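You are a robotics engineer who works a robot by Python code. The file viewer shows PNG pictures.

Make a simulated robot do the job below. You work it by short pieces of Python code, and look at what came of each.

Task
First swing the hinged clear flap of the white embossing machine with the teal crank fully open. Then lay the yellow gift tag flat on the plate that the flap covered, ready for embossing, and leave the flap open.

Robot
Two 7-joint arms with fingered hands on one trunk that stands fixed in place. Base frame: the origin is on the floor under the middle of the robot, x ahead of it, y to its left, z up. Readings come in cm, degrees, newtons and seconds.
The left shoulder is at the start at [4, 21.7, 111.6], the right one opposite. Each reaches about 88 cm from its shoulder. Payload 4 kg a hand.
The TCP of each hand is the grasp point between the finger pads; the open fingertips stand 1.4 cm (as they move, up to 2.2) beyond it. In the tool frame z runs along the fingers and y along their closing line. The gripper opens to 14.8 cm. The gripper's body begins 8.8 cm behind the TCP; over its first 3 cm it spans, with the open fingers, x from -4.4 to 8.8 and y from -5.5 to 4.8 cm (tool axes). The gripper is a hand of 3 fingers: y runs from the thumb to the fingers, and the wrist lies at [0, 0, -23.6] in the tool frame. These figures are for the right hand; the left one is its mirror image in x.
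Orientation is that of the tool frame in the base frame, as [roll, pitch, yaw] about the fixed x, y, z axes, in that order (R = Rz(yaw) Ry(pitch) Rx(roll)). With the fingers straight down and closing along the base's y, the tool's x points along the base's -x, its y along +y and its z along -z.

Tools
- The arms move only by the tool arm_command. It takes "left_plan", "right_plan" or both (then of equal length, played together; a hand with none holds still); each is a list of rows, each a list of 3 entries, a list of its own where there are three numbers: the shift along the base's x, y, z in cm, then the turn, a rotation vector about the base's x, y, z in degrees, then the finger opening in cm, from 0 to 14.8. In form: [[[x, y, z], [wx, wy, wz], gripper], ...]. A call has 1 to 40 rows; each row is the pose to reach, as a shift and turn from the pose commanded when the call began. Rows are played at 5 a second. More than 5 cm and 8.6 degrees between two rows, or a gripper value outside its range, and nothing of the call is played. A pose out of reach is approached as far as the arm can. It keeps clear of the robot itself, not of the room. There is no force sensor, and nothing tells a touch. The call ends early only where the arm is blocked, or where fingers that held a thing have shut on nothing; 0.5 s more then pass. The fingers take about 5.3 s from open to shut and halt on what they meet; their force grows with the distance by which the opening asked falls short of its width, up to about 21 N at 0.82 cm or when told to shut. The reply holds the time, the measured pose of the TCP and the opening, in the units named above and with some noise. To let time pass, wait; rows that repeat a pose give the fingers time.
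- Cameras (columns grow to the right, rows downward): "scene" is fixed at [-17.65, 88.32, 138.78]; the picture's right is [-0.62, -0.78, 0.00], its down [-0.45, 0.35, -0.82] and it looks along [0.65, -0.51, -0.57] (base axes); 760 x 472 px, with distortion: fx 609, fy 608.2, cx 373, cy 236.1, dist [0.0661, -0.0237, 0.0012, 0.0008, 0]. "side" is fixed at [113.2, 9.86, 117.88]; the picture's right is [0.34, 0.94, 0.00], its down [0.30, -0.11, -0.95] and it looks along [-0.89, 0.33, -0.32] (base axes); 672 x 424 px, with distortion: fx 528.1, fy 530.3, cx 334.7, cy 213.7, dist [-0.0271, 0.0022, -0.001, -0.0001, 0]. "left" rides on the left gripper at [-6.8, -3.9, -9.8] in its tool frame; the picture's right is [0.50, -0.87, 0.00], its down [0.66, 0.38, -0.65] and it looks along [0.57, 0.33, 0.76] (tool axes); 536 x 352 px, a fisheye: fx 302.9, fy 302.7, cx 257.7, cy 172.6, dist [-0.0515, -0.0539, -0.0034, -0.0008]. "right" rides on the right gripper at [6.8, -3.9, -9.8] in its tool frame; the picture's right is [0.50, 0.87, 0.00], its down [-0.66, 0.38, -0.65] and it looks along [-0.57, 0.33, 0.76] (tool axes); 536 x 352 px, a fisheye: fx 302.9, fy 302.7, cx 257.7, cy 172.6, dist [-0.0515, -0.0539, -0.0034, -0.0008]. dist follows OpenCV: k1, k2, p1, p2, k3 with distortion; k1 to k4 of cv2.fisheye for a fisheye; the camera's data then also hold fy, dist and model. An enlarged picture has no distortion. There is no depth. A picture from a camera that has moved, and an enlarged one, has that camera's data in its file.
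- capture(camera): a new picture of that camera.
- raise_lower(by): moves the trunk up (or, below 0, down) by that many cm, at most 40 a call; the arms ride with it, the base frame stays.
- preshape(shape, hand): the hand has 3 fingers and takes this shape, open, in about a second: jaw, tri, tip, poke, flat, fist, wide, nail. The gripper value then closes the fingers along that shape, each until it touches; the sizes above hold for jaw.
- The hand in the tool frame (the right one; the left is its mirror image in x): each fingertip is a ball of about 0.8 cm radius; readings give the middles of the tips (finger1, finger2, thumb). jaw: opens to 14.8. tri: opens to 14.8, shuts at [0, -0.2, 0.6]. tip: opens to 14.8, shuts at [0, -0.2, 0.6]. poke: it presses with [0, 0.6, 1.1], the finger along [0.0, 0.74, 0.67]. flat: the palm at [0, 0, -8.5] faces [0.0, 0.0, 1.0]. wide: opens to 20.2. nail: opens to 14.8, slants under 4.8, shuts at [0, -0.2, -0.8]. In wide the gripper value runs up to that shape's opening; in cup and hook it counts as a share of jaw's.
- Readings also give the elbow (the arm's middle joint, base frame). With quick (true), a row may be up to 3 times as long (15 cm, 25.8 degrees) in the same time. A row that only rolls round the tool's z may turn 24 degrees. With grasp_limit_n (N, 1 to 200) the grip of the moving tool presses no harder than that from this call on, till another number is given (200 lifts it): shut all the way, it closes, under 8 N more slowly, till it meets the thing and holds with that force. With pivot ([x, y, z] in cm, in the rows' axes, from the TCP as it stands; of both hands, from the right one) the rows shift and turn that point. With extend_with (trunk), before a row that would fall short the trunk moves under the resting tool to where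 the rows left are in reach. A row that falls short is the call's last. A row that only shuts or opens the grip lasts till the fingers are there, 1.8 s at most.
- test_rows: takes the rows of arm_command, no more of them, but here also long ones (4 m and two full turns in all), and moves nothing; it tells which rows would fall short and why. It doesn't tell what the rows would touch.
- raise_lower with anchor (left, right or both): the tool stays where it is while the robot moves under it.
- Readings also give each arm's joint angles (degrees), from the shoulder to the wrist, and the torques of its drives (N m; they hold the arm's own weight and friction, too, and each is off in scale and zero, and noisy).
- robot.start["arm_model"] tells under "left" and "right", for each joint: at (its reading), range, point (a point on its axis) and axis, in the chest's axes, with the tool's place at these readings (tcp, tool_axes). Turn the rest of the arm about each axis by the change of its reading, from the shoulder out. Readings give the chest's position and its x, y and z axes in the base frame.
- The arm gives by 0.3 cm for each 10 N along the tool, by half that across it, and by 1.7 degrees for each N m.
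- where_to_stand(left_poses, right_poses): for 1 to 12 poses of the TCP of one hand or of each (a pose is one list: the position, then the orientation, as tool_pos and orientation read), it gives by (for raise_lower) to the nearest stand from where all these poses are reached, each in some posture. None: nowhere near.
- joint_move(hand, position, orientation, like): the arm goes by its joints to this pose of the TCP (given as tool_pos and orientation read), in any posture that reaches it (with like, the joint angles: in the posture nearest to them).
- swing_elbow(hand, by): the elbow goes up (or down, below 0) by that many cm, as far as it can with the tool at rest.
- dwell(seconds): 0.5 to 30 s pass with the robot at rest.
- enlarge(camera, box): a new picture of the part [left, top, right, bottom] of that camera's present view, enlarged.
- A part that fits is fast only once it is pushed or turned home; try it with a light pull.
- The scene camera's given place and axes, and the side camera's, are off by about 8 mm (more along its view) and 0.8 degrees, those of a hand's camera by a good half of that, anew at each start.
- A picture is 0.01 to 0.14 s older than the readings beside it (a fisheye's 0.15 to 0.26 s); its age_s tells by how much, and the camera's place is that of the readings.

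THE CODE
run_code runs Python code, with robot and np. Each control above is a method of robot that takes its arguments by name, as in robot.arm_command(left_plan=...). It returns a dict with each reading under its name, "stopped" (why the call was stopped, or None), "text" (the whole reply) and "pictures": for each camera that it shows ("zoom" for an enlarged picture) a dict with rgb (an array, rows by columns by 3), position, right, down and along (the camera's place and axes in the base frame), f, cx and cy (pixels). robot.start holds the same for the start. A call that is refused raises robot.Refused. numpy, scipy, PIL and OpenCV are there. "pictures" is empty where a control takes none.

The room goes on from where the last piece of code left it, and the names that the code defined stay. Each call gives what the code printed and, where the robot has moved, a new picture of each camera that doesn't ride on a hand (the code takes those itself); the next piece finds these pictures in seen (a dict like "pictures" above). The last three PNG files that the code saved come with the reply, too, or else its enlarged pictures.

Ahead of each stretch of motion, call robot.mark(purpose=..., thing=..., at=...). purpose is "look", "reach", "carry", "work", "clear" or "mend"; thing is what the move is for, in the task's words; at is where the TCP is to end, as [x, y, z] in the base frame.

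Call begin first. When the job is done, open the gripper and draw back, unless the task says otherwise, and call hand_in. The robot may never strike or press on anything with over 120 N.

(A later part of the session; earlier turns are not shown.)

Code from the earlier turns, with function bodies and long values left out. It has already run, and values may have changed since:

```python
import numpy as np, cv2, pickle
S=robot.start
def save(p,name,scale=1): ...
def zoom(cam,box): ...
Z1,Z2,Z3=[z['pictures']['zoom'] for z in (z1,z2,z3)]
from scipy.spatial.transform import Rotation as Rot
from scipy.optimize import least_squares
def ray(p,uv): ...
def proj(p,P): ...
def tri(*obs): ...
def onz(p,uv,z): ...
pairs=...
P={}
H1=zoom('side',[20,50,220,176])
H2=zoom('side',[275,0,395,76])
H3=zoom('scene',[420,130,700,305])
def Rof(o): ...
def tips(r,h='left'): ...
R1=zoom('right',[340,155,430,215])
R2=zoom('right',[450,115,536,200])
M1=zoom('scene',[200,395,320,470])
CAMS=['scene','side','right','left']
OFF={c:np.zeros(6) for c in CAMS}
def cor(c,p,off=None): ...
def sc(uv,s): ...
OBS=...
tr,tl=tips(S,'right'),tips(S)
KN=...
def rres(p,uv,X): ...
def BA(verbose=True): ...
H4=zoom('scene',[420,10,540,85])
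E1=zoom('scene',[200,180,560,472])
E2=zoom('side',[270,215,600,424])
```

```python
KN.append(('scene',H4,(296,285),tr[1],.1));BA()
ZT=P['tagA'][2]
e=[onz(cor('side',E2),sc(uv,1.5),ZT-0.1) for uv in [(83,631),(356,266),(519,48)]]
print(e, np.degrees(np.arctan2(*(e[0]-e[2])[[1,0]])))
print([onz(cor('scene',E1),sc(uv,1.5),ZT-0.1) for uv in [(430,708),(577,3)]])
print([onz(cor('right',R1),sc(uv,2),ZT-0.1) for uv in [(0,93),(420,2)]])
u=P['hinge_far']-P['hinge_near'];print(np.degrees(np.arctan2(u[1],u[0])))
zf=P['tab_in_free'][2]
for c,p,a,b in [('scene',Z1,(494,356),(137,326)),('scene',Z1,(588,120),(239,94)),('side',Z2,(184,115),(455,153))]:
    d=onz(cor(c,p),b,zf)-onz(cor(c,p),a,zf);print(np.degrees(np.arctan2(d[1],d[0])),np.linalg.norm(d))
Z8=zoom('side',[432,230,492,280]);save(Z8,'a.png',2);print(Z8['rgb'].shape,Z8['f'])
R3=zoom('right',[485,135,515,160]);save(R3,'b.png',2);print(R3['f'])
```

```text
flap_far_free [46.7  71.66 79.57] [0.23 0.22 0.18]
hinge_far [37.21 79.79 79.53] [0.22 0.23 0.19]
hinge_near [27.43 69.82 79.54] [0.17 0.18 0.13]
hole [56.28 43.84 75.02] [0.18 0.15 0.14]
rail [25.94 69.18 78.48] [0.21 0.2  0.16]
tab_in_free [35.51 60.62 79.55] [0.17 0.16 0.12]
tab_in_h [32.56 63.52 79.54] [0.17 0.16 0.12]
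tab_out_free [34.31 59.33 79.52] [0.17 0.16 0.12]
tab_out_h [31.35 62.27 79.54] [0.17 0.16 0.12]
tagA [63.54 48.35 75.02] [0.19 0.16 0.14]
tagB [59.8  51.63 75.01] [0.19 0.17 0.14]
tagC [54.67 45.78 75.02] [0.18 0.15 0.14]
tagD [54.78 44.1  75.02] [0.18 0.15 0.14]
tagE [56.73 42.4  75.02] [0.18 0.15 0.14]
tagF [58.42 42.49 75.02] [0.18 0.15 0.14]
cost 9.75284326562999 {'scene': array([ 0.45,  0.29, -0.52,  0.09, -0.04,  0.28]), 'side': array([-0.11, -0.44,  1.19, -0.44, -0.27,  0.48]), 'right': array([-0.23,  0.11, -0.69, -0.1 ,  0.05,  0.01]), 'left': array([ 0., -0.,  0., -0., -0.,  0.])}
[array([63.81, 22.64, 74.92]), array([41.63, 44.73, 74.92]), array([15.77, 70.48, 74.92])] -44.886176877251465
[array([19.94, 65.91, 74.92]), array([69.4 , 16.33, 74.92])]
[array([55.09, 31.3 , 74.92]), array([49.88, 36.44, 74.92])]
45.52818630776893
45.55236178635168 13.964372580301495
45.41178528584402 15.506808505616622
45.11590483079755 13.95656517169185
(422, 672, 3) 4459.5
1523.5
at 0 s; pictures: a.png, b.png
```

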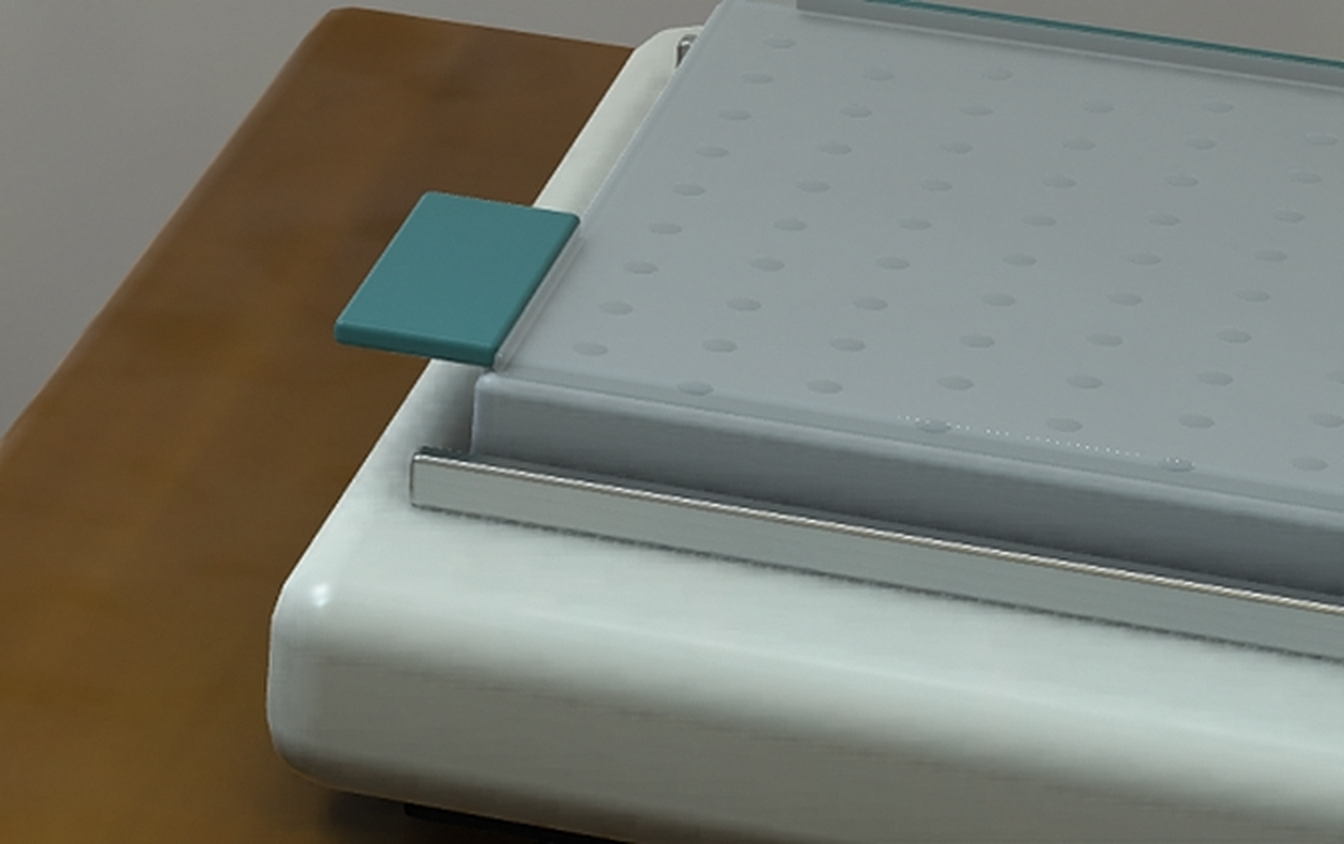

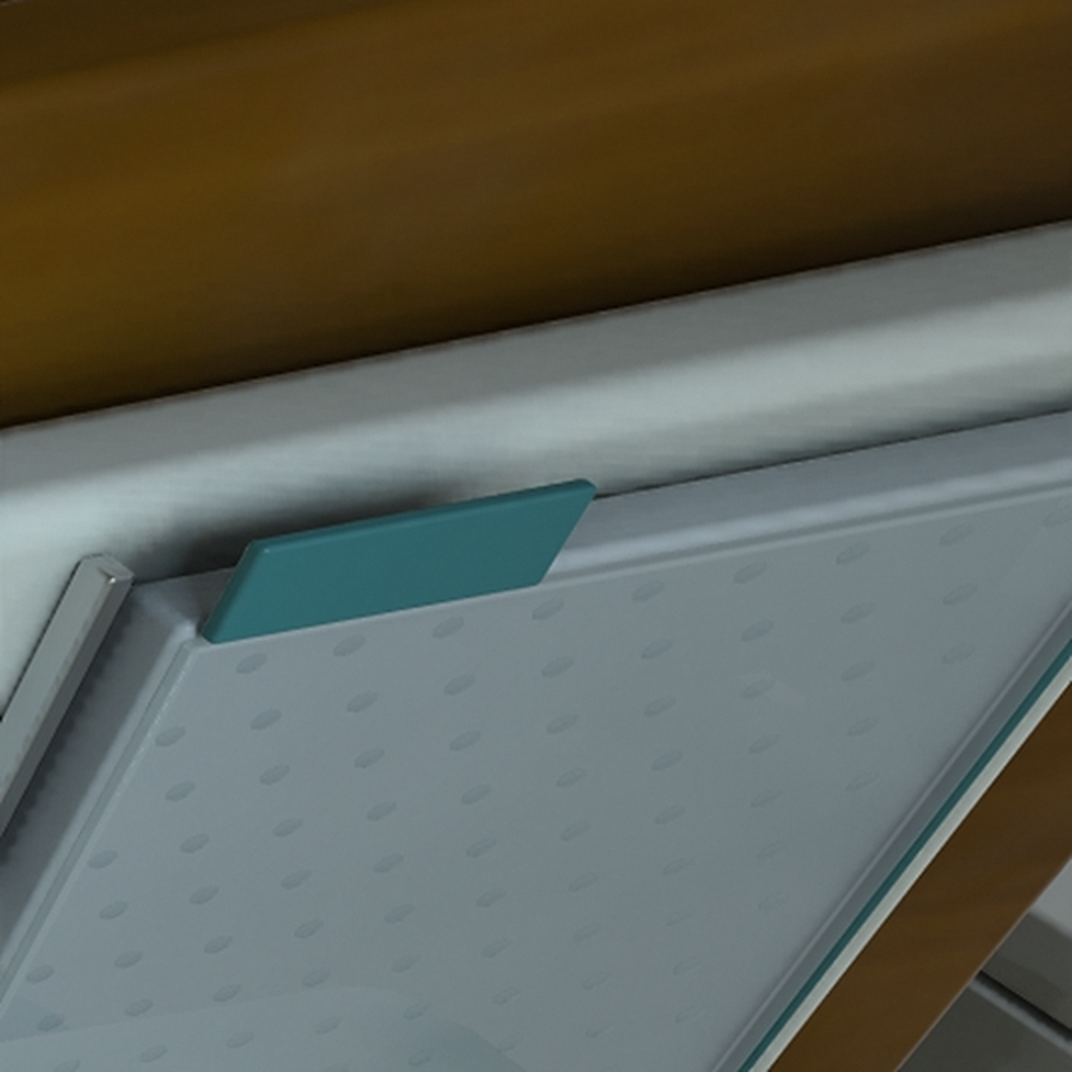

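```python
a=np.radians(45.4);U=np.array([np.cos(a),np.sin(a),0]);V=np.array([np.sin(a),-np.cos(a),0]);Zv=np.array([0,0,1.])
def W(u,v,z): return u*U+v*V+z*Zv
def L(X): X=np.array(X);return np.stack([X@U,X@V,X@Zv],-1)
def onpl(p,uv,n,c):
    o,d=ray(p,uv);return o+d*(c-o@n)/(d@n)
for k in P: print(k,L(P[k]))
print('edge',L(e))
z8=cor('side',Z8);vt=L(P['tab_in_free'])[1]
for n,uv,dv in [('tab in top',(494,349),0),('tab in bot',(492,366),0),('tab out top',(334,324),0),('tab out bot',(334,342),0),('plate top',(477,374),0),('rail top',(412,457),.5),('rail bot',(411,503),.5),('base front',(269,680),2.6),('base bot',(400,800),3)]:
    print(n,L(onpl(z8,sc(uv,2),V,vt+dv)))
print('rail top corner',L(tri((z8,sc((412,457),2)),(cor('right',R3),sc((110,579),2)))[0]))
print('rail bot corner',L(tri((z8,sc((411,503),2)),(cor('right',R3),sc((80,557),2)))[0]))
m1=cor('scene',M1)
for n,uv,z in [('base edge',(590,5),77.5),('base edge',(480,380),77.5),('base bot',(300,447),75.4),('hinge end',(360,178),79.42),('hinge',(0,146),79.42),('plate corner',(412,201),79.25),('flap corner',(402,179),79.54),('rail',(435,255),78.45),('railb',(435,274),77.85)]:
    print(n,L(onz(m1,uv,z)))
AM=S['arm_model']['left']
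def fk(q,chest=None):
    Rm=np.eye(3);t=np.zeros(3);pts=[];axs=[]
    for i in range(7):
        p=np.array(AM['point'][i]);ax=np.array(AM['axis'][i]);ax=ax/np.linalg.norm(ax)
        pts.append(Rm@p+t);axs.append(Rm@ax)
        Ri=Rot.from_rotvec(ax*np.radians(q[i]-AM['at'][i])).as_matrix()
        t=Rm@(p-Ri@p)+t;Rm=Rm@Ri
    C=np.array(S['chest axes']).T;c=np.array(S['chest position']) if chest is None else np.array(chest)
    return C@(Rm@AM['tcp']+t)+c,C@Rm@np.array(AM['tool_axes']).T,np.array(pts)@C.T+c,np.array(axs)@C.T
print(fk(S['left_joint angles'])[:3])
import inspect
print([m for m in dir(robot) if not m.startswith('_')])
```

```text
tagA [79.04 11.29 75.02]
tagB [78.75  6.33 75.01]
tagC [70.98  6.78 75.02]
tagD [69.87  8.04 75.02]
tagE [70.02 10.62 75.02]
tagF [71.27 11.76 75.02]
hole [70.73  9.3  75.02]
tab_out_free [ 66.34 -17.23  79.52]
tab_in_free [ 68.1  -17.28  79.55]
tab_in_h [ 68.09 -21.42  79.54]
tab_out_h [ 66.35 -21.4   79.54]
hinge_near [ 68.97 -29.49  79.54]
hinge_far [ 82.94 -29.53  79.53]
flap_far_free [ 83.82 -17.06  79.57]
rail [ 67.47 -30.11  78.48]
edge [[ 60.92  29.54  74.92]
 [ 61.08  -1.76  74.92]
 [ 61.26 -38.26  74.92]]
tab in top [ 68.04 -17.28  79.52]
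tab in bot [ 68.03 -17.28  79.31]
tab out top [ 66.29 -17.28  79.52]
tab out bot [ 66.3  -17.28  79.3 ]
plate top [ 67.88 -17.28  79.19]
rail top [ 67.34 -16.78  78.32]
rail bot [ 67.36 -16.78  77.78]
base front [ 66.4  -14.68  76.39]
base bot [ 67.97 -14.28  75.44]
rail top corner [ 67.43 -16.38  78.53]
rail bot corner [ 67.44 -16.4   77.96]
base edge [ 66.07 -23.37  77.5 ]
base edge [ 66.2  -32.26  77.5 ]
base bot [ 69.77 -32.57  75.4 ]
hinge end [ 68.97 -29.52  79.42]
hinge [ 75.95 -29.5   79.42]
plate corner [ 67.92 -29.8   79.25]
flap corner [ 68.15 -29.55  79.54]
rail [ 67.43 -30.35  78.45]
railb [ 67.5  -30.32  77.85]
(array([  4.24,  50.24, 112.43]), array([[-1., -0.,  0.],
       [-0.,  1.,  0.],
       [-0.,  0., -1.]]), array([[  3.92,  14.68, 111.6 ],
       [  3.92,  21.7 , 111.6 ],
       [ 12.1 ,  26.16, 117.37],
       [ 29.25,  38.52, 132.05],
       [ 21.85,  43.65, 134.66],
       [  4.16,  50.17, 136.  ],
       [  4.19,  50.19, 130.5 ]]))
['Refused', 'start']
at 0 s; pictures: none, as the robot has not moved
```

```python
def ori(pitch,roll=0,yaw=0):
    # fingers along U, pitched down; roll 0: thumb below, 180: thumb above
    R0=np.array([-V,Zv,U]).T
    Rr=Rot.from_rotvec(-U*np.radians(roll)).as_matrix()
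    Rp=Rot.from_rotvec(-V*np.radians(pitch)).as_matrix()
    Ry=Rot.from_rotvec(Zv*np.radians(yaw)).as_matrix()
    return Ry@Rp@Rr@R0
print(L(ori(20).T),np.linalg.det(ori(20)),L(ori(0,90).T))
HV,HZ=-29.5,79.41
def arc(phi,u=66.4,r=10.15,n=0.5):
    p=np.radians(phi);return W(u,HV+r*np.cos(p)-n*np.sin(p),HZ+r*np.sin(p)+n*np.cos(p))
cmdP=np.array(S['left_tool_pos']);cmdR=Rof(S['left_orientation']);cmdG=14.8
def rows(poses):
    return [[list(map(float,p-cmdP)),list(map(float,np.degrees(Rot.from_matrix(R@cmdR.T).as_rotvec()))),float(g)] for p,R,g in poses]
def eul(R): return list(map(float,Rot.from_matrix(R).as_euler('xyz',degrees=True)))
seq=[(W(61,-19.3,82),ori(15),2.5),(W(65.5,-19.3,80.4),ori(15),2.5)]+[(arc(f),ori(0,f),2.5) for f in (10,45,90,120,150,180)]+[(W(60,-20,88),ori(20,180),2.5),(W(74.5,9,76.5),ori(45,180),2.5),(W(62,9,76.5),ori(45,180),2.5),(W(55,9,77),ori(20,180),2.5),(W(58.5,9,75),ori(0,180),2.5),(W(62,-5,86),ori(10,180),0),(W(72,-23,81.5),ori(20,180),0)]
r=robot.test_rows(left_plan=rows(seq));print(r['text'])
print(robot.where_to_stand(left_poses=[list(map(float,p))+eul(R) for p,R,g in seq[1:6]+seq[8:]])['text'])
lo,hi=np.array(AM['range']).T
def ikstep(q,p,R,chest=None):
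    q=np.array(q,float)
    for it in range(30):
        x,Rm,pts,axs=fk(q,chest)
        e=np.r_[(p-x)/30,Rot.from_matrix(R@Rm.T).as_rotvec()]
        if np.linalg.norm(e)<1e-4:break
        J=np.vstack([np.cross(axs,x-pts).T/30,axs.T])
        dq=J.T@np.linalg.solve(J@J.T+1e-4*np.eye(6),e)
        q=np.clip(q+np.degrees(dq),lo,hi)
    return q,np.linalg.norm(e)
from scipy.spatial.transform import Slerp
def sim(seq,q,p0,R0,chest=None):
    for p,R,g in seq:
        sl=Slerp([0,1],Rot.from_matrix([R0,R]))
        for t in np.linspace(0,1,15)[1:]: q,er=ikstep(q,p0+(p-p0)*t,sl(t).as_matrix(),chest)
        pts=fk(q,chest)[2]
        print(L(p),q.round(),round(er,3),'elbow',pts[3].round(),'wrist',pts[5].round());p0,R0=p,R
sim(seq,S['left_joint angles'],cmdP,cmdR)
print(L(cmdP))
```

```text
[[ 0.   -1.   -0.  ]
 [ 0.34 -0.    0.94]
 [ 0.94  0.   -0.34]] 0.9999999999999998 [[ 0. -0. -1.]
 [-0. -1.  0.]
 [ 1. -0.  0.]]
left hand would fall short: row 1, 2, 3, 4, 5, 9, 10, 11, 12, 13, 14, 15 (row 1: joint 4 at its end (1 is at the shoulder); short by 28.0 cm and 61.0 degrees; another posture of the arm reaches the last pose; with extend_with the robot looks for a place from which the rows are in reach)
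left fingertips at the last pose, as now bent (base frame): [[28.5, 71.8, 77.6], [38.6, 61.8, 77.7], [36.5, 69.8, 89.2]]
solution.py:74: UserWarning: Gimbal lock detected. Setting third angle to zero since it is not possible to uniquely determine all angles.
by: 10.0
[ 61.  -19.3  82. ] [ 78.  19. 147. 134. 137. 150.  -8.] 0.003 elbow [ 37.  35. 102.] wrist [13. 41. 88.]
[ 65.5 -19.3  80.4] [ 82.  21. 147. 125. 146. 132.  -1.] 0.001 elbow [ 37.  37. 104.] wrist [16. 44. 87.]
[ 66.4  -19.59  81.66] [ 71.  16. 147. 117. 162. 138.  14.] 0.003 elbow [36. 33. 98.] wrist [16. 44. 82.]
[ 66.4  -22.68  86.94] [ 77.  23. 142. 124. 144. 151.  40.] 0.0 elbow [ 36.  37. 102.] wrist [14. 46. 87.]
[ 66.4  -30.    89.56] [ 76.  33. 136. 122. 124. 164.  78.] 0.0 elbow [ 32.  43. 103.] wrist [ 9. 52. 90.]
[ 66.4  -35.01  87.95] [ 72.  40. 138. 114. 121. 164. 107.] 0.0 elbow [ 28.  47. 101.] wrist [ 5. 55. 88.]
[ 66.4  -38.54  84.05] [ 68.  50. 147. 103. 117. 159. 131.] 0.02 elbow [ 24.  51. 101.] wrist [ 2. 58. 84.]
[ 66.4  -39.65  78.91] [ 55.  46. 147.  93. 136. 147. 172.] 0.209 elbow [22. 49. 96.] wrist [ 1. 61. 82.]
[ 60. -20.  88.] [ 85.  18. 134. 144. 120. 155. 172.] 0.038 elbow [ 38.  35. 106.] wrist [13. 42. 96.]
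[74.5  9.  76.5] [105.   2. 147.  95. 164.  26. 172.] 0.967 elbow [ 40.  25. 119.] wrist [46. 40. 96.]
[62.   9.  76.5] [109.  -9. 147. 120. 164.  46. 172.] 0.927 elbow [ 39.  18. 121.] wrist [37. 33. 98.]
[55.  9. 77.] [ 91. -23. 147. 130. 164.  94. 172.] 0.82 elbow [ 38.   9. 110.] wrist [29. 27. 90.]
[58.5  9.  75. ] [ 84.  -8. 147. 110. 164. 134. 143.] 0.843 elbow [ 40.  18. 105.] wrist [33. 34. 83.]
[62. -5. 86.] [ 95.   2. 147. 137. 164. 127. 172.] 0.305 elbow [ 40.  25. 112.] wrist [23. 36. 93.]
[ 72.  -23.   81.5] [100.  40. 146. 116. 138. 107. 172.] 0.0 elbow [ 31.  46. 114.] wrist [19. 52. 90.]
[ 39.07 -32.   112.17]
at 0 s; pictures: scene, side
```

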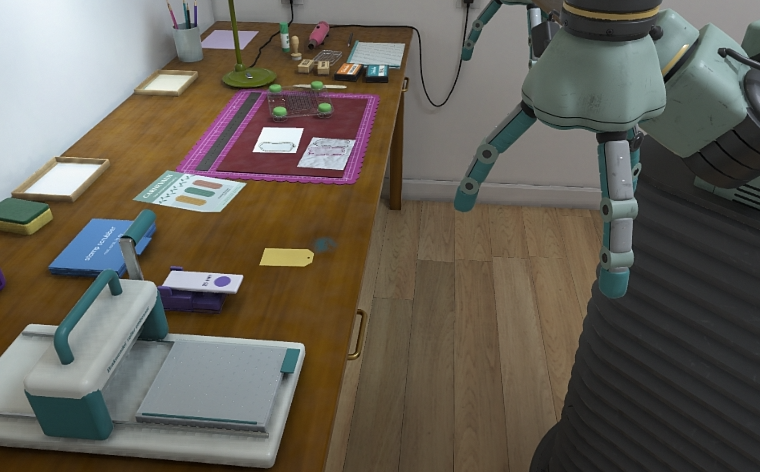

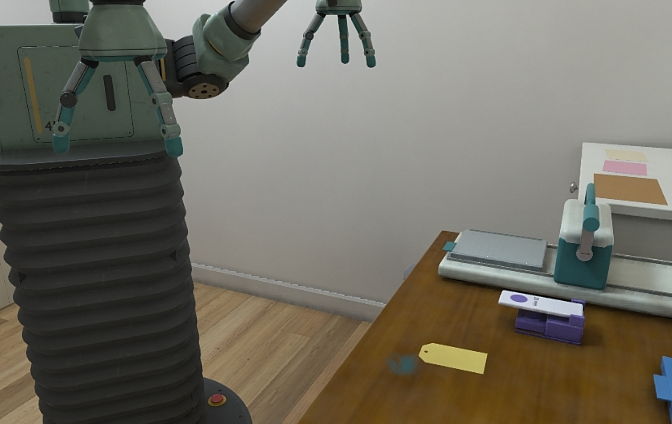

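```python
rng=np.random.default_rng(0)
def ikopt(q0,p,R,chest=None,wq=0.02,qref=None):
    mid=(lo+hi)/2;half=(hi-lo)/2
    def f(q):
        x,Rm,pts,axs=fk(q,chest)
        r=[(p-x)/3,Rot.from_matrix(R@Rm.T).as_rotvec()*10,0.05*((q-mid)/half)**3]
        if qref is not None: r.append(wq*(q-qref)/30)
        return np.concatenate(r)
    s=least_squares(f,np.clip(q0,lo+1,hi-1),bounds=(lo,hi),max_nfev=60)
    return s.x,np.linalg.norm(s.fun[:6])
import time
t0=time.time()
for idx in (1,4,9,12,14):
    p,R,g=seq[idx];print('pose',L(p));sol=[]
    for k in range(25):
        q,er=ikstep(rng.uniform(lo,hi),p,R)
        if er<2e-3: sol.append(q)
    for q in sorted(sol,key=lambda q:(q[5]>0,q[0])):
        print('  ',q.round(),fk(q)[2][3].round(),round(min((q-lo).min(),(hi-q).min())))
print(time.time()-t0)
```

```text
pose [ 65.5 -19.3  80.4]
   [ -22.   12.   41.  125.  164.   50. -167.] [-7. 31. 78.] 0
pose [ 66.4  -30.    89.56]
   [ -66.   46.   39.  122.  -35.  -56. -141.] [-17.  49. 100.] 0
   [-45.  27.  48. 122. -19. -32. 172.] [-17.  40.  88.] 0
   [  76.   33.  136.  122.   93. -164.   46.] [ 32.  43. 103.] 0
   [  76.   33.  136.  122.   93. -164.   46.] [ 32.  43. 103.] 0
   [  76.   33.  136.  122.   93. -164.   46.] [ 32.  43. 103.] 0
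   [   8.    4.   86.  122. -146.   66. -153.] [ 9. 27. 76.] 18
   [  10.    4.   89.  122. -147.   69. -157.] [11. 27. 76.] 15
   [  34.    7.  107.  122. -161.   99.  172.] [23. 29. 81.] 0
   [  62.  106. -128.  122.  100.  101.   25.] [ -4.  57. 114.] 19
   [115.  64. 141. 122.  90. 153.  31.] [ 18.  55. 116.] 6
pose [74.5  9.  76.5]
   [  26.   11.   11.   94.   13. -100. -121.] [22. 29. 81.] 34
   [  34.   43.  -34.   94.   43. -103.  -77.] [21. 46. 90.] 50
   [  35.   -8.   37.   94.   -7.  -85. -153.] [27. 18. 83.] 15
   [ 50.  53. -65.  94.  51. -96. -62.] [23. 49. 97.] 50
   [ 88. -18. 123.  94. -21. -32. 112.] [ 39.  13. 109.] 5
   [ 92. -15. 130.  94. -15. -29.  98.] [ 40.  14. 111.] 8
   [ 98.  -9. 142.  94.   1. -26.  71.] [ 40.  18. 114.] 5
   [ 100.   43. -147.   94.   58.  -67.  -32.] [ 32.  45. 114.] 0
   [  99.   44. -145.   94. -159.   68.  110.] [ 31.  46. 114.] 2
   [ 100.   43. -147.   94. -159.   67.  112.] [ 32.  45. 114.] 0
pose [58.5  9.  75. ]
   [  12.   32.  -52.  102.  -21. -118.  -44.] [12. 39. 80.] 42
   [  21.   36.  -66.  102.   -5. -132.  -30.] [16. 41. 83.] 32
   [ -6.  -8.   3. 102.  76.  48.  69.] [ 3. 17. 75.] 15
   [ 38.  38. -93. 102.  68. 164.  41.] [23. 42. 88.] 0
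pose [ 72.  -23.   81.5]
   [ -32.   38.   35.  116.   12.  -55. -111.] [-8. 46. 87.] 28
   [ -12.   19.   49.  116.   29.  -59. -153.] [-1. 36. 78.] 19
   [  0.  97. -60. 116.   1. -82. -13.] [  5.  58. 113.] 28
   [ 35.   1.  91. 116.  47. -87. 146.] [25. 26. 82.] 24
   [  64.    8.  117.  116.   46. -103.  117.] [35. 30. 94.] 28
   [  67.   10.  119.  116.   45. -104.  113.] [36. 31. 96.] 28
   [  71.   12.  123.  116.   44. -106.  108.] [37. 32. 98.] 24
   [  76.   16.  127.  116.   42. -107.  101.] [ 37.  34. 101.] 20
   [  83.   22.  133.  116.   38. -109.   91.] [ 37.  37. 105.] 14
   [169.  82. 129. 116. 133.  83. 121.] [  6.  58. 114.] 1
1.5420713424682617
at 0 s; pictures: none, as the robot has not moved
```

```python
q0=np.array(S['left_joint angles']);c0=np.array(S['chest position'])
def pathinfo(qa,qb,chest):
    ts=np.linspace(0,1,25);F=[fk(qa+(qb-qa)*t,chest) for t in ts]
    X=np.array([f[0] for f in F]);d=X[-1]-X[0]
    s=np.clip((X-X[0])@d/(d@d),0,1);dev=np.linalg.norm(X-X[0]-s[:,None]*d,axis=1)
    return dev.max(),X[:,2].min(),L(X)[:,0].max(),F
for dz in (0,10):
  ch=c0+[0,0,dz]
  for (p,R) in [(W(60,-19.3,82+dz),ori(15,120)),(W(52,-30,85+dz),ori(25,120)),(W(50,-40,92+dz),ori(40,120))]:
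    print('dz',dz,L(p))
    sol=[]
    for k in range(60):
        q,er=ikstep(rng.uniform(lo,hi),p,R,ch)
        if er<2e-3 and q[5]<0 and not any(np.abs(q-s).max()<20 for s in sol): sol.append(q)
    for q in sorted(sol,key=lambda q:q[0]):
        print('  ',q.round(),fk(q,ch)[2][3].round(),round(min((q-lo).min(),(hi-q).min())),np.round(pathinfo(q0,q,ch)[:3]))
```

```text
dz 0 [ 60.  -19.3  82. ]
   [ -59.   69.    5.  135.   -7. -102.  -93.] [ -6.  56. 102.] 7 [44. 82. 68.]
   [ -50.   43.   18.  135.  -13.  -76. -131.] [-14.  47.  93.] 9 [39. 82. 67.]
   [-32.  12.  37. 135.   4. -54. 172.] [-13.  31.  80.] 0 [32. 82. 66.]
   [-18.  -3.  52. 135.  26. -54. 136.] [-5. 22. 76.] 9 [27. 82. 66.]
   [ -1. -13.  69. 135.  45. -64. 110.] [ 5. 16. 75.] 9 [24. 82. 66.]
   [  48.   -9.  118.  135.   73. -109.   75.] [30. 18. 86.] 9 [21. 82. 66.]
   [  64.    3.  135.  135.   80. -132.   66.] [36. 26. 94.] 9 [21. 82. 65.]
   [  76.   17.  147.  135.   85. -153.   61.] [ 37.  34. 101.] 0 [22. 82. 64.]
   [  76.   88. -147.  135.   11. -126.  -57.] [  6.  58. 108.] 0 [62. 82. 66.]
dz 0 [ 52. -30.  85.]
   [ -66.   17.   52.  143.   17.  -49. -172.] [-27.  35.  96.] 0 [26. 85. 60.]
   [-52.   8.  61. 143.  39. -55. 161.] [-23.  29.  88.] 1 [24. 85. 61.]
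   [ -36.  106.  -72.  143.    5. -135.  -23.] [  9.  58. 117.] 1 [53. 79. 61.]
   [-20.  -2.  84. 143.  70. -86. 132.] [-8. 23. 77.] 1 [21. 85. 62.]
   [  25.    7.  118.  143.  105. -151.  129.] [18. 29. 78.] 1 [21. 85. 62.]
   [  75.  129. -141.  143.  -21.  -75.  -95.] [-18.  51. 115.] 1 [50. 85. 63.]
   [ 130.   72.  118.  143.   12. -143.  -13.] [ 11.  57. 116.] 1 [31. 83. 52.]
dz 0 [ 50. -40.  92.]
   [ -42.  123. -100.  135.  -23. -119.    3.] [ 15.  54. 125.] 9 [53. 76. 60.]
   [ -34.   20.  103.  135.  104. -120.  160.] [-15.  37.  85.] 9 [23. 92. 62.]
   [ -21.   24.  108.  135.  116. -143.  168.] [-9. 39. 82.] 4 [24. 92. 62.]
   [ -18.  127. -109.  135.  -36.  -96.  -16.] [  9.  53. 131.] 9 [52. 80. 60.]
   [ 109.   58.   92.  135.    3. -149.   33.] [ 20.  54. 117.] 9 [30. 92. 51.]
dz 10 [ 60.  -19.3  92. ]
   [ -60.   81.   -4.  135.    2. -115.  -74.] [  0.  58. 116.] 6 [46. 92. 69.]
   [ -47.   37.   21.  135.  -13.  -70. -141.] [-15.  44. 100.] 9 [38. 92. 67.]
   [ -37.   19.   32.  135.   -4.  -57. -172.] [-15.  35.  93.] 0 [34. 92. 66.]
   [-32.  12.  37. 135.   4. -54. 172.] [-13.  31.  90.] 0 [32. 92. 66.]
   [ -17.   89.  -52.  135.    9. -123.  -61.] [  5.  58. 118.] 9 [53. 92. 67.]
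   [-14.  -6.  56. 135.  31. -56. 129.] [-3. 20. 86.] 9 [26. 92. 66.]
   [  13.   89.  -83.  135.    9. -124.  -60.] [  5.  58. 118.] 9 [57. 92. 66.]
   [  48.   -9.  118.  135.   73. -109.   75.] [30. 18. 96.] 9 [21. 92. 66.]
   [  76.   88. -147.  135.   11. -126.  -57.] [  6.  58. 118.] 0 [62. 92. 66.]
dz 10 [ 52. -30.  95.]
   [ -66.   17.   52.  143.   17.  -49. -172.] [-27.  35. 106.] 0 [26. 95. 60.]
   [ -58.  109.  -56.  143.   17. -148.   -6.] [ 13.  57. 125.] 1 [52. 89. 63.]
   [-57.  11.  58. 143.  32. -52. 169.] [-25.  31. 101.] 1 [24. 95. 61.]
   [  78.  131. -141.  143.  -20.  -72.  -98.] [-19.  50. 124.] 1 [50. 95. 63.]
   [  92.  144. -139.  143.  -14.  -58. -122.] [-24.  45. 119.] 1 [47. 95. 63.]
   [ 112.   68.  130.  143.   28. -158.    7.] [ 15.  56. 124.] 1 [30. 95. 52.]
dz 10 [ 50. -40. 102.]
   [ -46.   18.   99.  135.   97. -102.  157.] [-21.  36.  98.] 9 [ 22. 102.  62.]
   [ -32.   21.  104.  135.  106. -124.  161.] [-14.  38.  94.] 9 [ 23. 102.  62.]
   [ -18.   25.  109.  135.  120. -151.  172.] [-7. 40. 92.] 0 [ 24. 102.  62.]
   [   7.  134. -115.  135.  -45.  -71.  -36.] [ -0.  50. 144.] 9 [50. 94. 60.]
   [ 107.   58.   93.  135.    6. -152.   37.] [ 20.  54. 126.] 9 [ 30. 102.  51.]
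   [170.  51.  69. 135. -40. -88. -22.] [  6.  52. 142.] 0 [ 31. 101.  50.]
at 0 s; pictures: none, as the robot has not moved
```

```python
PT=np.array(AM['point']);AX=np.array(AM['axis']);AX/=np.linalg.norm(AX,axis=1)[:,None];AT=np.array(AM['at'])
CA=np.array(S['chest axes']).T
def fkv(Q,chest=c0):
    Q=np.atleast_2d(Q);n=len(Q);Rm=np.tile(np.eye(3),(n,1,1));t=np.zeros((n,3));pts=[]
    for i in range(7):
        pts.append(Rm@PT[i]+t)
        Ri=Rot.from_rotvec(AX[i]*np.radians(Q[:,i]-AT[i])[:,None]).as_matrix()
        t=np.einsum('nij,nj->ni',Rm,PT[i]-Ri@PT[i])+t;Rm=Rm@Ri
    return (Rm@np.array(AM['tcp'])+t)@CA.T+chest,CA@Rm@np.array(AM['tool_axes']).T,np.stack(pts,1)@CA.T+chest
ts=np.linspace(0,1,25)[:,None]
def pinfo(qa,qb,ch=c0):
    X,Rm,pts=fkv(qa+(qb-qa)*ts,ch);d=X[-1]-X[0]
    s=np.clip((X-X[0])@d/(d@d),0,1);dev=np.linalg.norm(X-X[0]-s[:,None]*d,axis=1)
    return X,Rm,pts,dev.max()
from scipy.optimize import minimize
goal=W(62,-19.3,82);gz=ori(15,120)[:,2]
def cost(q6,dz=0,verbose=False):
    q=np.r_[q6,-100];X,Rm,pts,dev=pinfo(q0,q,c0+[0,0,dz])
    ln=np.linalg.norm(np.diff(X,axis=0),axis=1).sum();rest=np.linalg.norm(X[-1]-goal);ang=np.degrees(np.arccos(np.clip(Rm[-1][:,2]@gz,-1,1)))
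    sink=min(X[0,2],X[-1,2])-X[:,2].min()
    el=np.linalg.norm(pts[:,3,:2],axis=1).min()
    c=.5*ln+rest+.3*ang+5*max(0,dev-18)**2+5*max(0,sink-3)**2+max(0,34-el)**2+max(0,93-X[:,2].min())**2
    if verbose: print(q6.round(),'len',round(ln),'rest',round(rest),'ang',round(ang),'dev',round(dev,1),'sink',round(sink,1),'end',L(X[-1]).round(),L(Rm[-1][:,2]),'elbow',pts[-1,3].round(),round(c))
    return c
bd=[(-50,60),(5,90),(-100,110),(30,138),(-120,120),(-150,-25)]
res=[minimize(cost,[rng.uniform(*b) for b in bd],bounds=bd,method='SLSQP') for k in range(20)]
for r_ in sorted(res,key=lambda r:r.fun): cost(r_.x,verbose=True)
```

```text
[-50.  12.  68. 130.  82. -25.] len 61 rest 15 ang 21 dev 18.0 sink 0.0 end [ 57. -29.  93.] [ 0.95  0.31 -0.06] elbow [-22.  32.  88.] 52
[-50.  12.  68. 130.  82. -25.] len 61 rest 15 ang 21 dev 18.0 sink 0.0 end [ 57. -29.  93.] [ 0.95  0.31 -0.06] elbow [-22.  32.  88.] 52
[-50.  12.  68. 130.  82. -25.] len 61 rest 15 ang 21 dev 18.0 sink 0.0 end [ 57. -29.  93.] [ 0.95  0.31 -0.06] elbow [-22.  32.  88.] 52
[-50.  12.  68. 130.  82. -25.] len 61 rest 15 ang 21 dev 18.0 sink 0.0 end [ 57. -29.  93.] [ 0.95  0.31 -0.06] elbow [-22.  32.  88.] 52
[  27.    5.  110.  138.   82. -101.] len 64 rest 18 ang 17 dev 18.1 sink 0.0 end [ 59. -32.  94.] [ 0.99 -0.13  0.01] elbow [20. 28. 79.] 55
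[  27.    5.  110.  138.   82. -101.] len 64 rest 18 ang 17 dev 18.1 sink 0.0 end [ 59. -32.  94.] [ 0.99 -0.13  0.01] elbow [20. 28. 79.] 55
[  27.    5.  110.  138.   82. -101.] len 64 rest 18 ang 17 dev 18.1 sink 0.0 end [ 59. -32.  94.] [ 0.99 -0.13  0.01] elbow [20. 28. 79.] 55
[  27.    5.  110.  138.   82. -101.] len 64 rest 18 ang 17 dev 18.1 sink 0.0 end [ 59. -32.  94.] [ 0.99 -0.13  0.01] elbow [20. 28. 79.] 55
[  27.    5.  110.  138.   82. -101.] len 64 rest 18 ang 17 dev 18.1 sink 0.0 end [ 59. -32.  94.] [ 0.99 -0.13  0.01] elbow [20. 28. 79.] 55
[  27.    5.  110.  138.   82. -101.] len 64 rest 18 ang 17 dev 18.1 sink 0.0 end [ 59. -32.  94.] [ 0.99 -0.13  0.01] elbow [20. 28. 79.] 55
[  27.    5.  110.  138.   82. -101.] len 64 rest 18 ang 17 dev 18.1 sink 0.0 end [ 59. -32.  94.] [ 0.99 -0.13  0.01] elbow [20. 28. 79.] 55
[  27.    5.  110.  138.   82. -101.] len 64 rest 18 ang 17 dev 18.1 sink 0.0 end [ 59. -32.  94.] [ 0.99 -0.13  0.01] elbow [20. 28. 79.] 55
[  27.    5.  110.  138.   82. -101.] len 64 rest 18 ang 17 dev 18.1 sink 0.0 end [ 59. -32.  94.] [ 0.99 -0.13  0.01] elbow [20. 28. 79.] 55
[  27.    5.  110.  138.   82. -101.] len 64 rest 18 ang 17 dev 18.1 sink 0.0 end [ 59. -32.  94.] [ 0.99 -0.13  0.01] elbow [20. 28. 79.] 55
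[  27.    5.  110.  138.   82. -101.] len 64 rest 18 ang 17 dev 18.1 sink 0.0 end [ 59. -32.  94.] [ 0.99 -0.13  0.01] elbow [20. 28. 79.] 55
[  27.    5.  110.  138.   82. -101.] len 64 rest 18 ang 17 dev 18.1 sink 0.0 end [ 59. -32.  94.] [ 0.99 -0.13  0.01] elbow [20. 28. 79.] 55
[  27.    5.  110.  138.   82. -101.] len 64 rest 18 ang 17 dev 18.1 sink 0.0 end [ 59. -32.  94.] [ 0.99 -0.13  0.01] elbow [20. 28. 79.] 55
[  27.    5.  110.  138.   82. -101.] len 64 rest 18 ang 17 dev 18.1 sink 0.0 end [ 59. -32.  94.] [ 0.99 -0.13  0.01] elbow [20. 28. 79.] 55
[  27.    5.  110.  138.   82. -101.] len 64 rest 18 ang 17 dev 18.1 sink 0.0 end [ 59. -32.  94.] [ 0.99 -0.13  0.01] elbow [20. 28. 79.] 55
[  27.    5.  110.  138.   82. -101.] len 64 rest 18 ang 17 dev 18.1 sink 0.0 end [ 59. -32.  94.] [ 0.99 -0.13  0.01] elbow [20. 28. 79.] 55
at 0 s; pictures: none, as the robot has not moved
```

```python
seq=[(W(61,-19.3,82),ori(15),2.5),(W(65.5,-19.3,80.4),ori(15),2.5)]+[(arc(f),ori(0,f),2.5) for f in (10,45,90,120)]+[(W(61,-30,88),ori(5,140),2.5),(W(62,-15,85),ori(15,180),2.5),(W(74.5,9,76.5),ori(35,180),2.5),(W(62,9,76.5),ori(35,180),2.5),(W(55,9,77),ori(15,180),2.5),(W(58.5,9,75),ori(0,180),2.5),(W(62,-5,84),ori(10,180),0),(W(72,-23,81.5),ori(20,180),0)]
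for dz in (0,10):
    ch=c0+[0,0,dz]
    q,er=ikstep([-50,43,18,135,124,76,-114],*seq[0][:2],ch)
    print(dz);sim(seq,q,*seq[0][:2],ch)
    bd=[(-55,60),(15,90),(-100,60),(30,138),(0,150),(35,150)]
    res=[minimize(cost,[rng.uniform(*b) for b in bd],args=(dz,),bounds=bd,method='SLSQP') for k in range(6)]
    for r_ in sorted(res,key=lambda r:r.fun): cost(r_.x,dz,verbose=True)
```

```text
0
[ 61.  -19.3  82. ] [ -49.   44.   18.  134.  125.   75. -113.] 0.0 elbow [-14.  48.  93.] wrist [13. 41. 88.]
[ 65.5 -19.3  80.4] [ -44.   48.   17.  125.  129.   71. -109.] 0.0 elbow [-11.  49.  92.] wrist [16. 44. 87.]
[ 66.4  -19.59  81.66] [-37.  36.  17. 117. 109.  57. -88.] 0.0 elbow [-11.  44.  87.] wrist [16. 44. 82.]
[ 66.4  -22.68  86.94] [-43.  35.  30. 124. 122.  52. -60.] 0.0 elbow [-14.  44.  89.] wrist [14. 46. 87.]
[ 66.4  -30.    89.56] [-46.  28.  47. 122. 142.  33. -21.] 0.0 elbow [-17.  41.  89.] wrist [ 9. 52. 90.]
[ 66.4  -35.01  87.95] [-44.  23.  54. 114. 158.  17.  -0.] 0.0 elbow [-17.  38.  87.] wrist [ 5. 55. 88.]
[ 61. -30.  88.] [-46.  17.  52. 129. 164.  31.   4.] 0.0 elbow [-19.  35.  86.] wrist [ 5. 48. 90.]
[ 62. -15.  85.] [-18.   8.  37. 139. 155.  66.   5.] 0.0 elbow [-5. 29. 77.] wrist [17. 38. 91.]
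[74.5  9.  76.5] [ 23.   3.  18.  96. 130.  81.   1.] 0.0 elbow [21. 24. 79.] wrist [45. 33. 90.]
[62.   9.  76.5] [ 10.  -9.  13. 118. 119.  88.  -4.] 0.0 elbow [13. 17. 76.] wrist [36. 24. 90.]
[55.  9. 77.] [ -8. -14.   2. 120. 102.  58.  30.] 0.0 elbow [ 2. 13. 76.] wrist [29. 17. 83.]
[58.5  9.  75. ] [ -6.  -7.   2. 102.  76.  49.  69.] 0.0 elbow [ 3. 17. 75.] wrist [31. 19. 75.]
[62. -5. 84.] [-13.  10.  14. 133. 125.  68.  24.] 0.0 elbow [-1. 29. 76.] wrist [24. 31. 88.]
[ 72.  -23.   81.5] [-30.  36.  36. 116. 164.  55.  36.] 0.001 elbow [-8. 45. 86.] wrist [19. 52. 90.]
[ 12.  15.  60. 138. 150. 112.] len 47 rest 12 ang 11 dev 12.8 sink 0.0 end [ 67. -22.  93.] [ 0.91 -0.11 -0.41] elbow [13. 34. 78.] 39
[ 12.  15.  60. 138. 150. 112.] len 47 rest 12 ang 11 dev 12.8 sink 0.0 end [ 67. -22.  93.] [ 0.91 -0.11 -0.41] elbow [13. 34. 78.] 39
[ 12.  15.  60. 138. 150. 112.] len 47 rest 12 ang 11 dev 12.8 sink 0.0 end [ 67. -22.  93.] [ 0.91 -0.11 -0.41] elbow [13. 34. 78.] 39
[ 31.  15.  60. 138. 108. 150.] len 41 rest 12 ang 25 dev 9.0 sink 0.0 end [ 65. -21.  93.] [ 0.77 -0.14 -0.62] elbow [23. 34. 83.] 39
[ 31.  15.  60. 138. 108. 150.] len 41 rest 12 ang 25 dev 9.0 sink 0.0 end [ 65. -21.  93.] [ 0.77 -0.14 -0.62] elbow [23. 34. 83.] 39
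[ 31.  15.  60. 138. 108. 150.] len 41 rest 12 ang 25 dev 9.0 sink 0.0 end [ 65. -21.  93.] [ 0.77 -0.14 -0.62] elbow [23. 34. 83.] 39
10
[ 61.  -19.3  82. ] [-41.  36.   8. 117. 114.  62. -99.] 0.0 elbow [-13.  44.  98.] wrist [13. 41. 88.]
[ 65.5 -19.3  80.4] [-35.  39.   6. 108. 117.  58. -96.] 0.0 elbow [-10.  45.  97.] wrist [16. 44. 87.]
[ 66.4  -19.59  81.66] [-30.  31.   9.  97.  89.  52. -66.] 0.0 elbow [-9. 41. 93.] wrist [16. 44. 82.]
[ 66.4  -22.68  86.94] [-38.  34.  16. 107.  99.  51. -37.] 0.0 elbow [-12.  43.  96.] wrist [14. 46. 87.]
[ 66.4  -30.    89.56] [-48.  34.  28. 106. 100.  42.  20.] 0.0 elbow [-16.  44. 100.] wrist [ 9. 52. 90.]
[ 66.4  -35.01  87.95] [-50.  34.  31.  97.  87.  37.  68.] 0.0 elbow [-17.  43. 100.] wrist [ 5. 55. 88.]
[ 61. -30.  88.] [-53.  28.  29. 113. 104.  40.  64.] 0.0 elbow [-20.  40. 101.] wrist [ 5. 48. 90.]
[ 62. -15.  85.] [-32.  25.  15. 122. 126.  58.  57.] 0.0 elbow [-11.  38.  92.] wrist [17. 38. 91.]
[74.5  9.  76.5] [ 18.  19.  -6.  81. 136.  73.  37.] 0.0 elbow [17. 33. 90.] wrist [45. 33. 90.]
[62.   9.  76.5] [  4.  13. -10. 103. 122.  87.  33.] 0.0 elbow [ 9. 29. 86.] wrist [36. 24. 90.]
[55.  9. 77.] [ -7.   7. -17. 100.  90.  77.  59.] 0.0 elbow [ 2. 25. 85.] wrist [29. 17. 83.]
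[58.5  9.  75. ] [ -1.  10. -22.  78.  70.  78.  85.] 0.0 elbow [ 6. 27. 85.] wrist [31. 19. 75.]
[62. -5. 84.] [-18.  28.  -8. 116. 105.  76.  62.] 0.0 elbow [-3. 39. 90.] wrist [24. 31. 88.]
[ 72.  -23.   81.5] [-36.  53.   8. 100. 133.  53.  89.] 0.0 elbow [ -6.  51. 102.] wrist [19. 52. 90.]
[-23.  15.  43. 138. 150.  81.] len 57 rest 13 ang 13 dev 18.1 sink 0.0 end [ 62. -24.  95.] [ 0.91 -0.19 -0.36] elbow [-7. 33. 89.] 46
[-23.  15.  43. 138. 150.  81.] len 57 rest 13 ang 13 dev 18.1 sink 0.0 end [ 62. -24.  95.] [ 0.91 -0.19 -0.36] elbow [-7. 33. 89.] 46
[ -2.  15.  58. 138. 150. 115.] len 51 rest 14 ang 22 dev 15.4 sink 0.0 end [ 63. -24.  96.] [ 0.81 -0.14 -0.58] elbow [ 4. 34. 87.] 46
[ -2.  15.  58. 138. 150. 115.] len 51 rest 14 ang 22 dev 15.4 sink 0.0 end [ 63. -24.  96.] [ 0.81 -0.14 -0.58] elbow [ 4. 34. 87.] 46
[ -2.  15.  58. 138. 150. 115.] len 51 rest 14 ang 22 dev 15.4 sink 0.0 end [ 63. -24.  96.] [ 0.81 -0.14 -0.58] elbow [ 4. 34. 87.] 46
[ -2.  15.  58. 138. 150. 115.] len 51 rest 14 ang 22 dev 15.4 sink 0.0 end [ 63. -24.  96.] [ 0.81 -0.14 -0.58] elbow [ 4. 34. 87.] 46
at 0 s; pictures: none, as the robot has not moved
```

```python
ch=c0+[0,0,11]
def ikq2(q,p,R,q2,ch):
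    def f(q):
        x,Rm,pts=fkv(q,ch);return np.r_[(p-x[0])/3,Rot.from_matrix(R@Rm[0].T).as_rotvec()*10,(q[1]-q2)/100]
    s=least_squares(f,q,bounds=(lo,hi));return s.x,s.cost
for p,R in [(W(58,-22,90),ori(25)),(W(56,-25,88),ori(25)),(W(54,-27,88),ori(35)),(W(58,-24,92),ori(25)),(W(52,-24,86),ori(25))]:
    for q2 in (22,32,45):
        q,c=ikq2([-41,36,8,117,114,62,-99],p,R,q2,ch)
        X,Rm,pts,dev=pinfo(q0,q,ch)
        T=X[:,None]+np.einsum('nij,kj->nki',Rm,np.array(S['left_fingertips']))
        print(L(p),q.round(),round(c,4),'elbow',pts[-1,3].round(),'dev',round(dev,1),'maxU',L(T)[...,0].max().round(),'minz',T[...,2].min().round(),'elb r',np.linalg.norm(pts[:,3,:2],axis=1).min().round())
```

```text
[ 58. -22.  90.] [ -44.   22.   35.  136.  156.   62. -145.] 0.0 elbow [-17.  37.  97.] dev 23.2 maxU 73.0 minz 82.0 elb r 37.0
[ 58. -22.  90.] [ -51.   32.   29.  136.  146.   66. -128.] 0.0 elbow [-18.  42. 101.] dev 23.8 maxU 73.0 minz 82.0 elb r 41.0
[ 58. -22.  90.] [ -59.   45.   23.  136.  135.   73. -111.] 0.0 elbow [-16.  48. 107.] dev 24.8 maxU 72.0 minz 82.0 elb r 46.0
[ 56. -25.  88.] [ -52.   22.   34.  133.  152.   52. -132.] 0.0 elbow [-21.  37. 100.] dev 24.0 maxU 73.0 minz 80.0 elb r 37.0
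[ 56. -25.  88.] [ -59.   32.   28.  133.  140.   58. -115.] 0.0 elbow [-21.  42. 105.] dev 24.4 maxU 72.0 minz 80.0 elb r 41.0
[ 56. -25.  88.] [ -66.   44.   22.  133.  129.   68. -100.] 0.0 elbow [-18.  48. 110.] dev 25.0 maxU 72.0 minz 80.0 elb r 45.0
[ 54. -27.  88.] [ -61.   28.   38.  137.  164.   60. -134.] 0.0018 elbow [-22.  40. 105.] dev 24.5 maxU 73.0 minz 81.0 elb r 40.0
[ 54. -27.  88.] [ -64.   32.   36.  137.  160.   60. -126.] 0.0 elbow [-22.  43. 107.] dev 24.6 maxU 72.0 minz 81.0 elb r 41.0
[ 54. -27.  88.] [ -66.   34.   35.  137.  157.   60. -123.] 0.0062 elbow [-22.  44. 108.] dev 24.7 maxU 72.0 minz 81.0 elb r 42.0
[ 58. -24.  92.] [ -46.   22.   41.  138.  162.   62. -148.] 0.0 elbow [-18.  37.  98.] dev 22.2 maxU 73.0 minz 84.0 elb r 37.0
[ 58. -24.  92.] [ -55.   32.   35.  138.  151.   64. -129.] 0.0 elbow [-19.  43. 103.] dev 22.8 maxU 72.0 minz 84.0 elb r 42.0
[ 58. -24.  92.] [ -65.   45.   30.  138.  139.   70. -109.] 0.0 elbow [-18.  49. 110.] dev 23.7 maxU 72.0 minz 84.0 elb r 46.0
[ 52. -24.  86.] [ -57.   22.   25.  134.  136.   53. -118.] 0.0 elbow [-23.  37. 102.] dev 24.3 maxU 71.0 minz 78.0 elb r 37.0
[ 52. -24.  86.] [ -62.   32.   19.  134.  126.   62. -106.] 0.0 elbow [-22.  42. 106.] dev 24.6 maxU 70.0 minz 78.0 elb r 41.0
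[ 52. -24.  86.] [-66.  45.  11. 134. 116.  75. -96.] 0.0 elbow [-18.  48. 110.] dev 25.3 maxU 70.0 minz 78.0 elb r 45.0
at 0 s; pictures: none, as the robot has not moved
```

```python
out=[]
for u_ in (60,63,66,69):
  for v_ in (-24,-19,-14):
    for z_ in (92,95,98):
      for pi_ in (20,30,40):
        for q2 in (25,35):
            p,R=W(u_,v_,z_),ori(pi_)
            q,c=ikq2([-30,30,25,125,130,75,-120],p,R,q2,ch)
            if c>1e-5: continue
            X,Rm,pts,dev=pinfo(q0,q,ch)
            out.append((dev,u_,v_,z_,pi_,q,pts[-1,3]))
for o in sorted(out,key=lambda o:o[0])[:40]: print(round(o[0],1),o[1:5],o[5].round(),o[6].round())
```

```text
20.4 (63, -19, 98, 20) [ -28.   25.   40.  140.  159.   78. -164.] [-9. 39. 93.]
20.6 (60, -24, 98, 20) [ -55.   35.   42.  141.  154.   67. -132.] [-18.  44. 104.]
20.9 (66, -19, 98, 20) [ -22.   25.   41.  135.  162.   77. -169.] [-6. 39. 92.]
21.0 (63, -14, 98, 20) [ -20.   25.   30.  142.  147.   87. -166.] [-5. 38. 91.]
21.1 (60, -19, 95, 30) [ -30.   25.   40.  143.  161.   90. -169.] [-10.  39.  93.]
21.2 (60, -24, 95, 20) [ -46.   25.   42.  138.  160.   60. -144.] [-18.  39.  98.]
21.3 (60, -19, 95, 20) [ -37.   25.   33.  141.  150.   72. -149.] [-14.  39.  95.]
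21.3 (63, -24, 98, 20) [ -48.   35.   44.  137.  160.   66. -139.] [-16.  44. 102.]
21.5 (66, -14, 98, 20) [ -16.   25.   32.  136.  151.   85. -170.] [-2. 39. 91.]
21.6 (63, -19, 98, 30) [ -29.   35.   41.  141.  162.   96. -166.] [-8. 44. 96.]
21.6 (63, -19, 98, 20) [ -37.   35.   35.  140.  152.   79. -147.] [-12.  44.  98.]
21.7 (60, -14, 95, 20) [ -29.   25.   24.  142.  140.   82. -154.] [-9. 38. 93.]
21.8 (60, -24, 95, 20) [ -55.   35.   37.  138.  148.   64. -125.] [-18.  44. 104.]
21.9 (63, -19, 95, 20) [ -32.   25.   36.  136.  155.   70. -155.] [-11.  39.  94.]
22.1 (60, -19, 95, 20) [ -44.   35.   28.  141.  142.   76. -135.] [-14.  44. 100.]
22.1 (63, -14, 98, 20) [ -26.   35.   24.  142.  142.   90. -153.] [-7. 44. 95.]
22.2 (63, -14, 98, 30) [ -19.   35.   30.  143.  150.  107. -170.] [-3. 44. 94.]
22.3 (66, -19, 98, 20) [ -31.   35.   36.  135.  157.   77. -152.] [-9. 44. 97.]
22.4 (63, -14, 95, 20) [ -24.   25.   26.  138.  145.   80. -158.] [-7. 38. 92.]
22.4 (66, -19, 95, 20) [ -26.   25.   37.  131.  159.   69. -161.] [-8. 39. 92.]
22.4 (60, -19, 95, 30) [ -39.   35.   36.  143.  157.   88. -152.] [-12.  44.  99.]
22.6 (60, -19, 92, 30) [ -33.   25.   36.  139.  159.   82. -161.] [-12.  39.  94.]
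22.6 (63, -24, 95, 20) [ -49.   35.   39.  133.  155.   62. -132.] [-16.  44. 102.]
22.7 (60, -14, 95, 20) [ -33.   35.   18.  142.  134.   87. -143.] [-10.  43.  96.]
22.7 (60, -24, 92, 20) [ -47.   25.   37.  133.  154.   55. -136.] [-18.  39.  99.]
22.8 (60, -19, 92, 20) [ -39.   25.   29.  136.  146.   66. -141.] [-14.  38.  96.]
22.8 (69, -19, 95, 20) [ -20.   25.   39.  126.  163.   68. -167.] [-5. 39. 91.]
22.8 (66, -14, 98, 30) [ -15.   35.   31.  137.  153.  104. -172.] [-1. 44. 94.]
22.9 (63, -19, 95, 20) [ -39.   35.   30.  136.  148.   73. -139.] [-12.  44.  98.]
22.9 (69, -19, 98, 20) [ -26.   35.   37.  130.  160.   75. -156.] [-6. 44. 95.]
22.9 (63, -19, 92, 30) [ -27.   25.   38.  134.  162.   81. -167.] [-9. 39. 93.]
22.9 (66, -14, 98, 20) [ -22.   35.   26.  136.  147.   87. -155.] [-4. 44. 95.]
23.0 (63, -19, 95, 30) [ -33.   35.   37.  138.  161.   87. -157.] [-10.  44.  97.]
23.0 (66, -14, 95, 20) [ -19.   25.   28.  133.  149.   77. -161.] [-4. 38. 91.]
23.0 (60, -14, 92, 30) [ -25.   25.   26.  141.  147.   91. -164.] [-7. 38. 92.]
23.1 (60, -14, 92, 20) [ -31.   25.   20.  138.  137.   76. -146.] [-10.  38.  93.]
23.2 (60, -24, 92, 20) [ -54.   35.   31.  133.  142.   60. -119.] [-18.  44. 104.]
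23.2 (63, -24, 92, 20) [ -40.   25.   39.  129.  161.   55. -145.] [-15.  39.  96.]
23.2 (66, -24, 95, 20) [ -42.   35.   40.  129.  161.   60. -139.] [-14.  44. 100.]
23.4 (63, -19, 92, 20) [ -34.   25.   32.  132.  152.   64. -147.] [-12.  39.  94.]
at 0 s; pictures: none, as the robot has not moved
```

```python
pE,RE=W(57,-22,90),ori(20)
qE,c=ikq2([-41,36,8,117,114,62,-99],pE,RE,42,ch);print(qE,c)
def c2(qm,verbose=False):
    tot=0
    for a_,b_ in ((q0,qm),(qm,qE)):
        X,Rm,pts,dev=pinfo(a_,b_,ch)
        ln=np.linalg.norm(np.diff(X,axis=0),axis=1).sum()
        ro=np.degrees(Rot.from_matrix(Rm[1:]@Rm[:-1].transpose(0,2,1)).magnitude().sum())
        el=np.linalg.norm(pts[:,3,:2],axis=1).min()
        tot+=ln+.2*ro+0.0005*np.sum((a_-b_)**2)+max(0,42-el)**2
        if verbose: print('len',ln.round(),'rot',ro.round(),'dev',dev.round(1),'elbow r',el.round());print(np.c_[L(X),pts[:,3],pts[:,5]][::4].round())
    return tot
s=minimize(c2,(q0+qE)/2,bounds=list(zip(lo+8,hi-8)),method='SLSQP');qM=s.x;print(qM.round());c2(qM,True)
```

```text
[ -58.15   42.     18.68  135.15  124.64   72.18 -106.85] 7.183853253399092e-18
[-32.  32.  29. 136.  23. 125. -30.]
len 4.0 rot 184.0 dev 0.7 elbow r 42.0
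[[ 39. -32. 123.  29.  39. 143.   4.  50. 147.]
 [ 39. -32. 123.  35.  39. 130.  14.  49. 145.]
 [ 39. -32. 123.  35.  40. 115.  22.  47. 139.]
 [ 40. -32. 123.  28.  40. 103.  27.  46. 130.]
 [ 40. -32. 123.  17.  41.  94.  28.  45. 120.]
 [ 41. -32. 123.   3.  41.  92.  24.  43. 110.]
 [ 42. -32. 122. -10.  42.  95.  17.  42. 103.]]
len 43.0 rot 152.0 dev 9.7 elbow r 43.0
[[ 42. -32. 122. -10.  42.  95.  17.  42. 103.]
 [ 47. -31. 120. -12.  43.  97.  16.  41. 102.]
 [ 53. -30. 117. -13.  44.  99.  15.  41. 101.]
 [ 57. -28. 112. -14.  45. 100.  13.  41. 100.]
 [ 59. -26. 105. -15.  45. 102.  12.  41.  99.]
 [ 59. -24.  97. -16.  46. 104.  10.  40.  99.]
 [ 57. -22.  90. -17.  47. 106.   9.  40.  98.]]
at 0 s; pictures: none, as the robot has not moved
```

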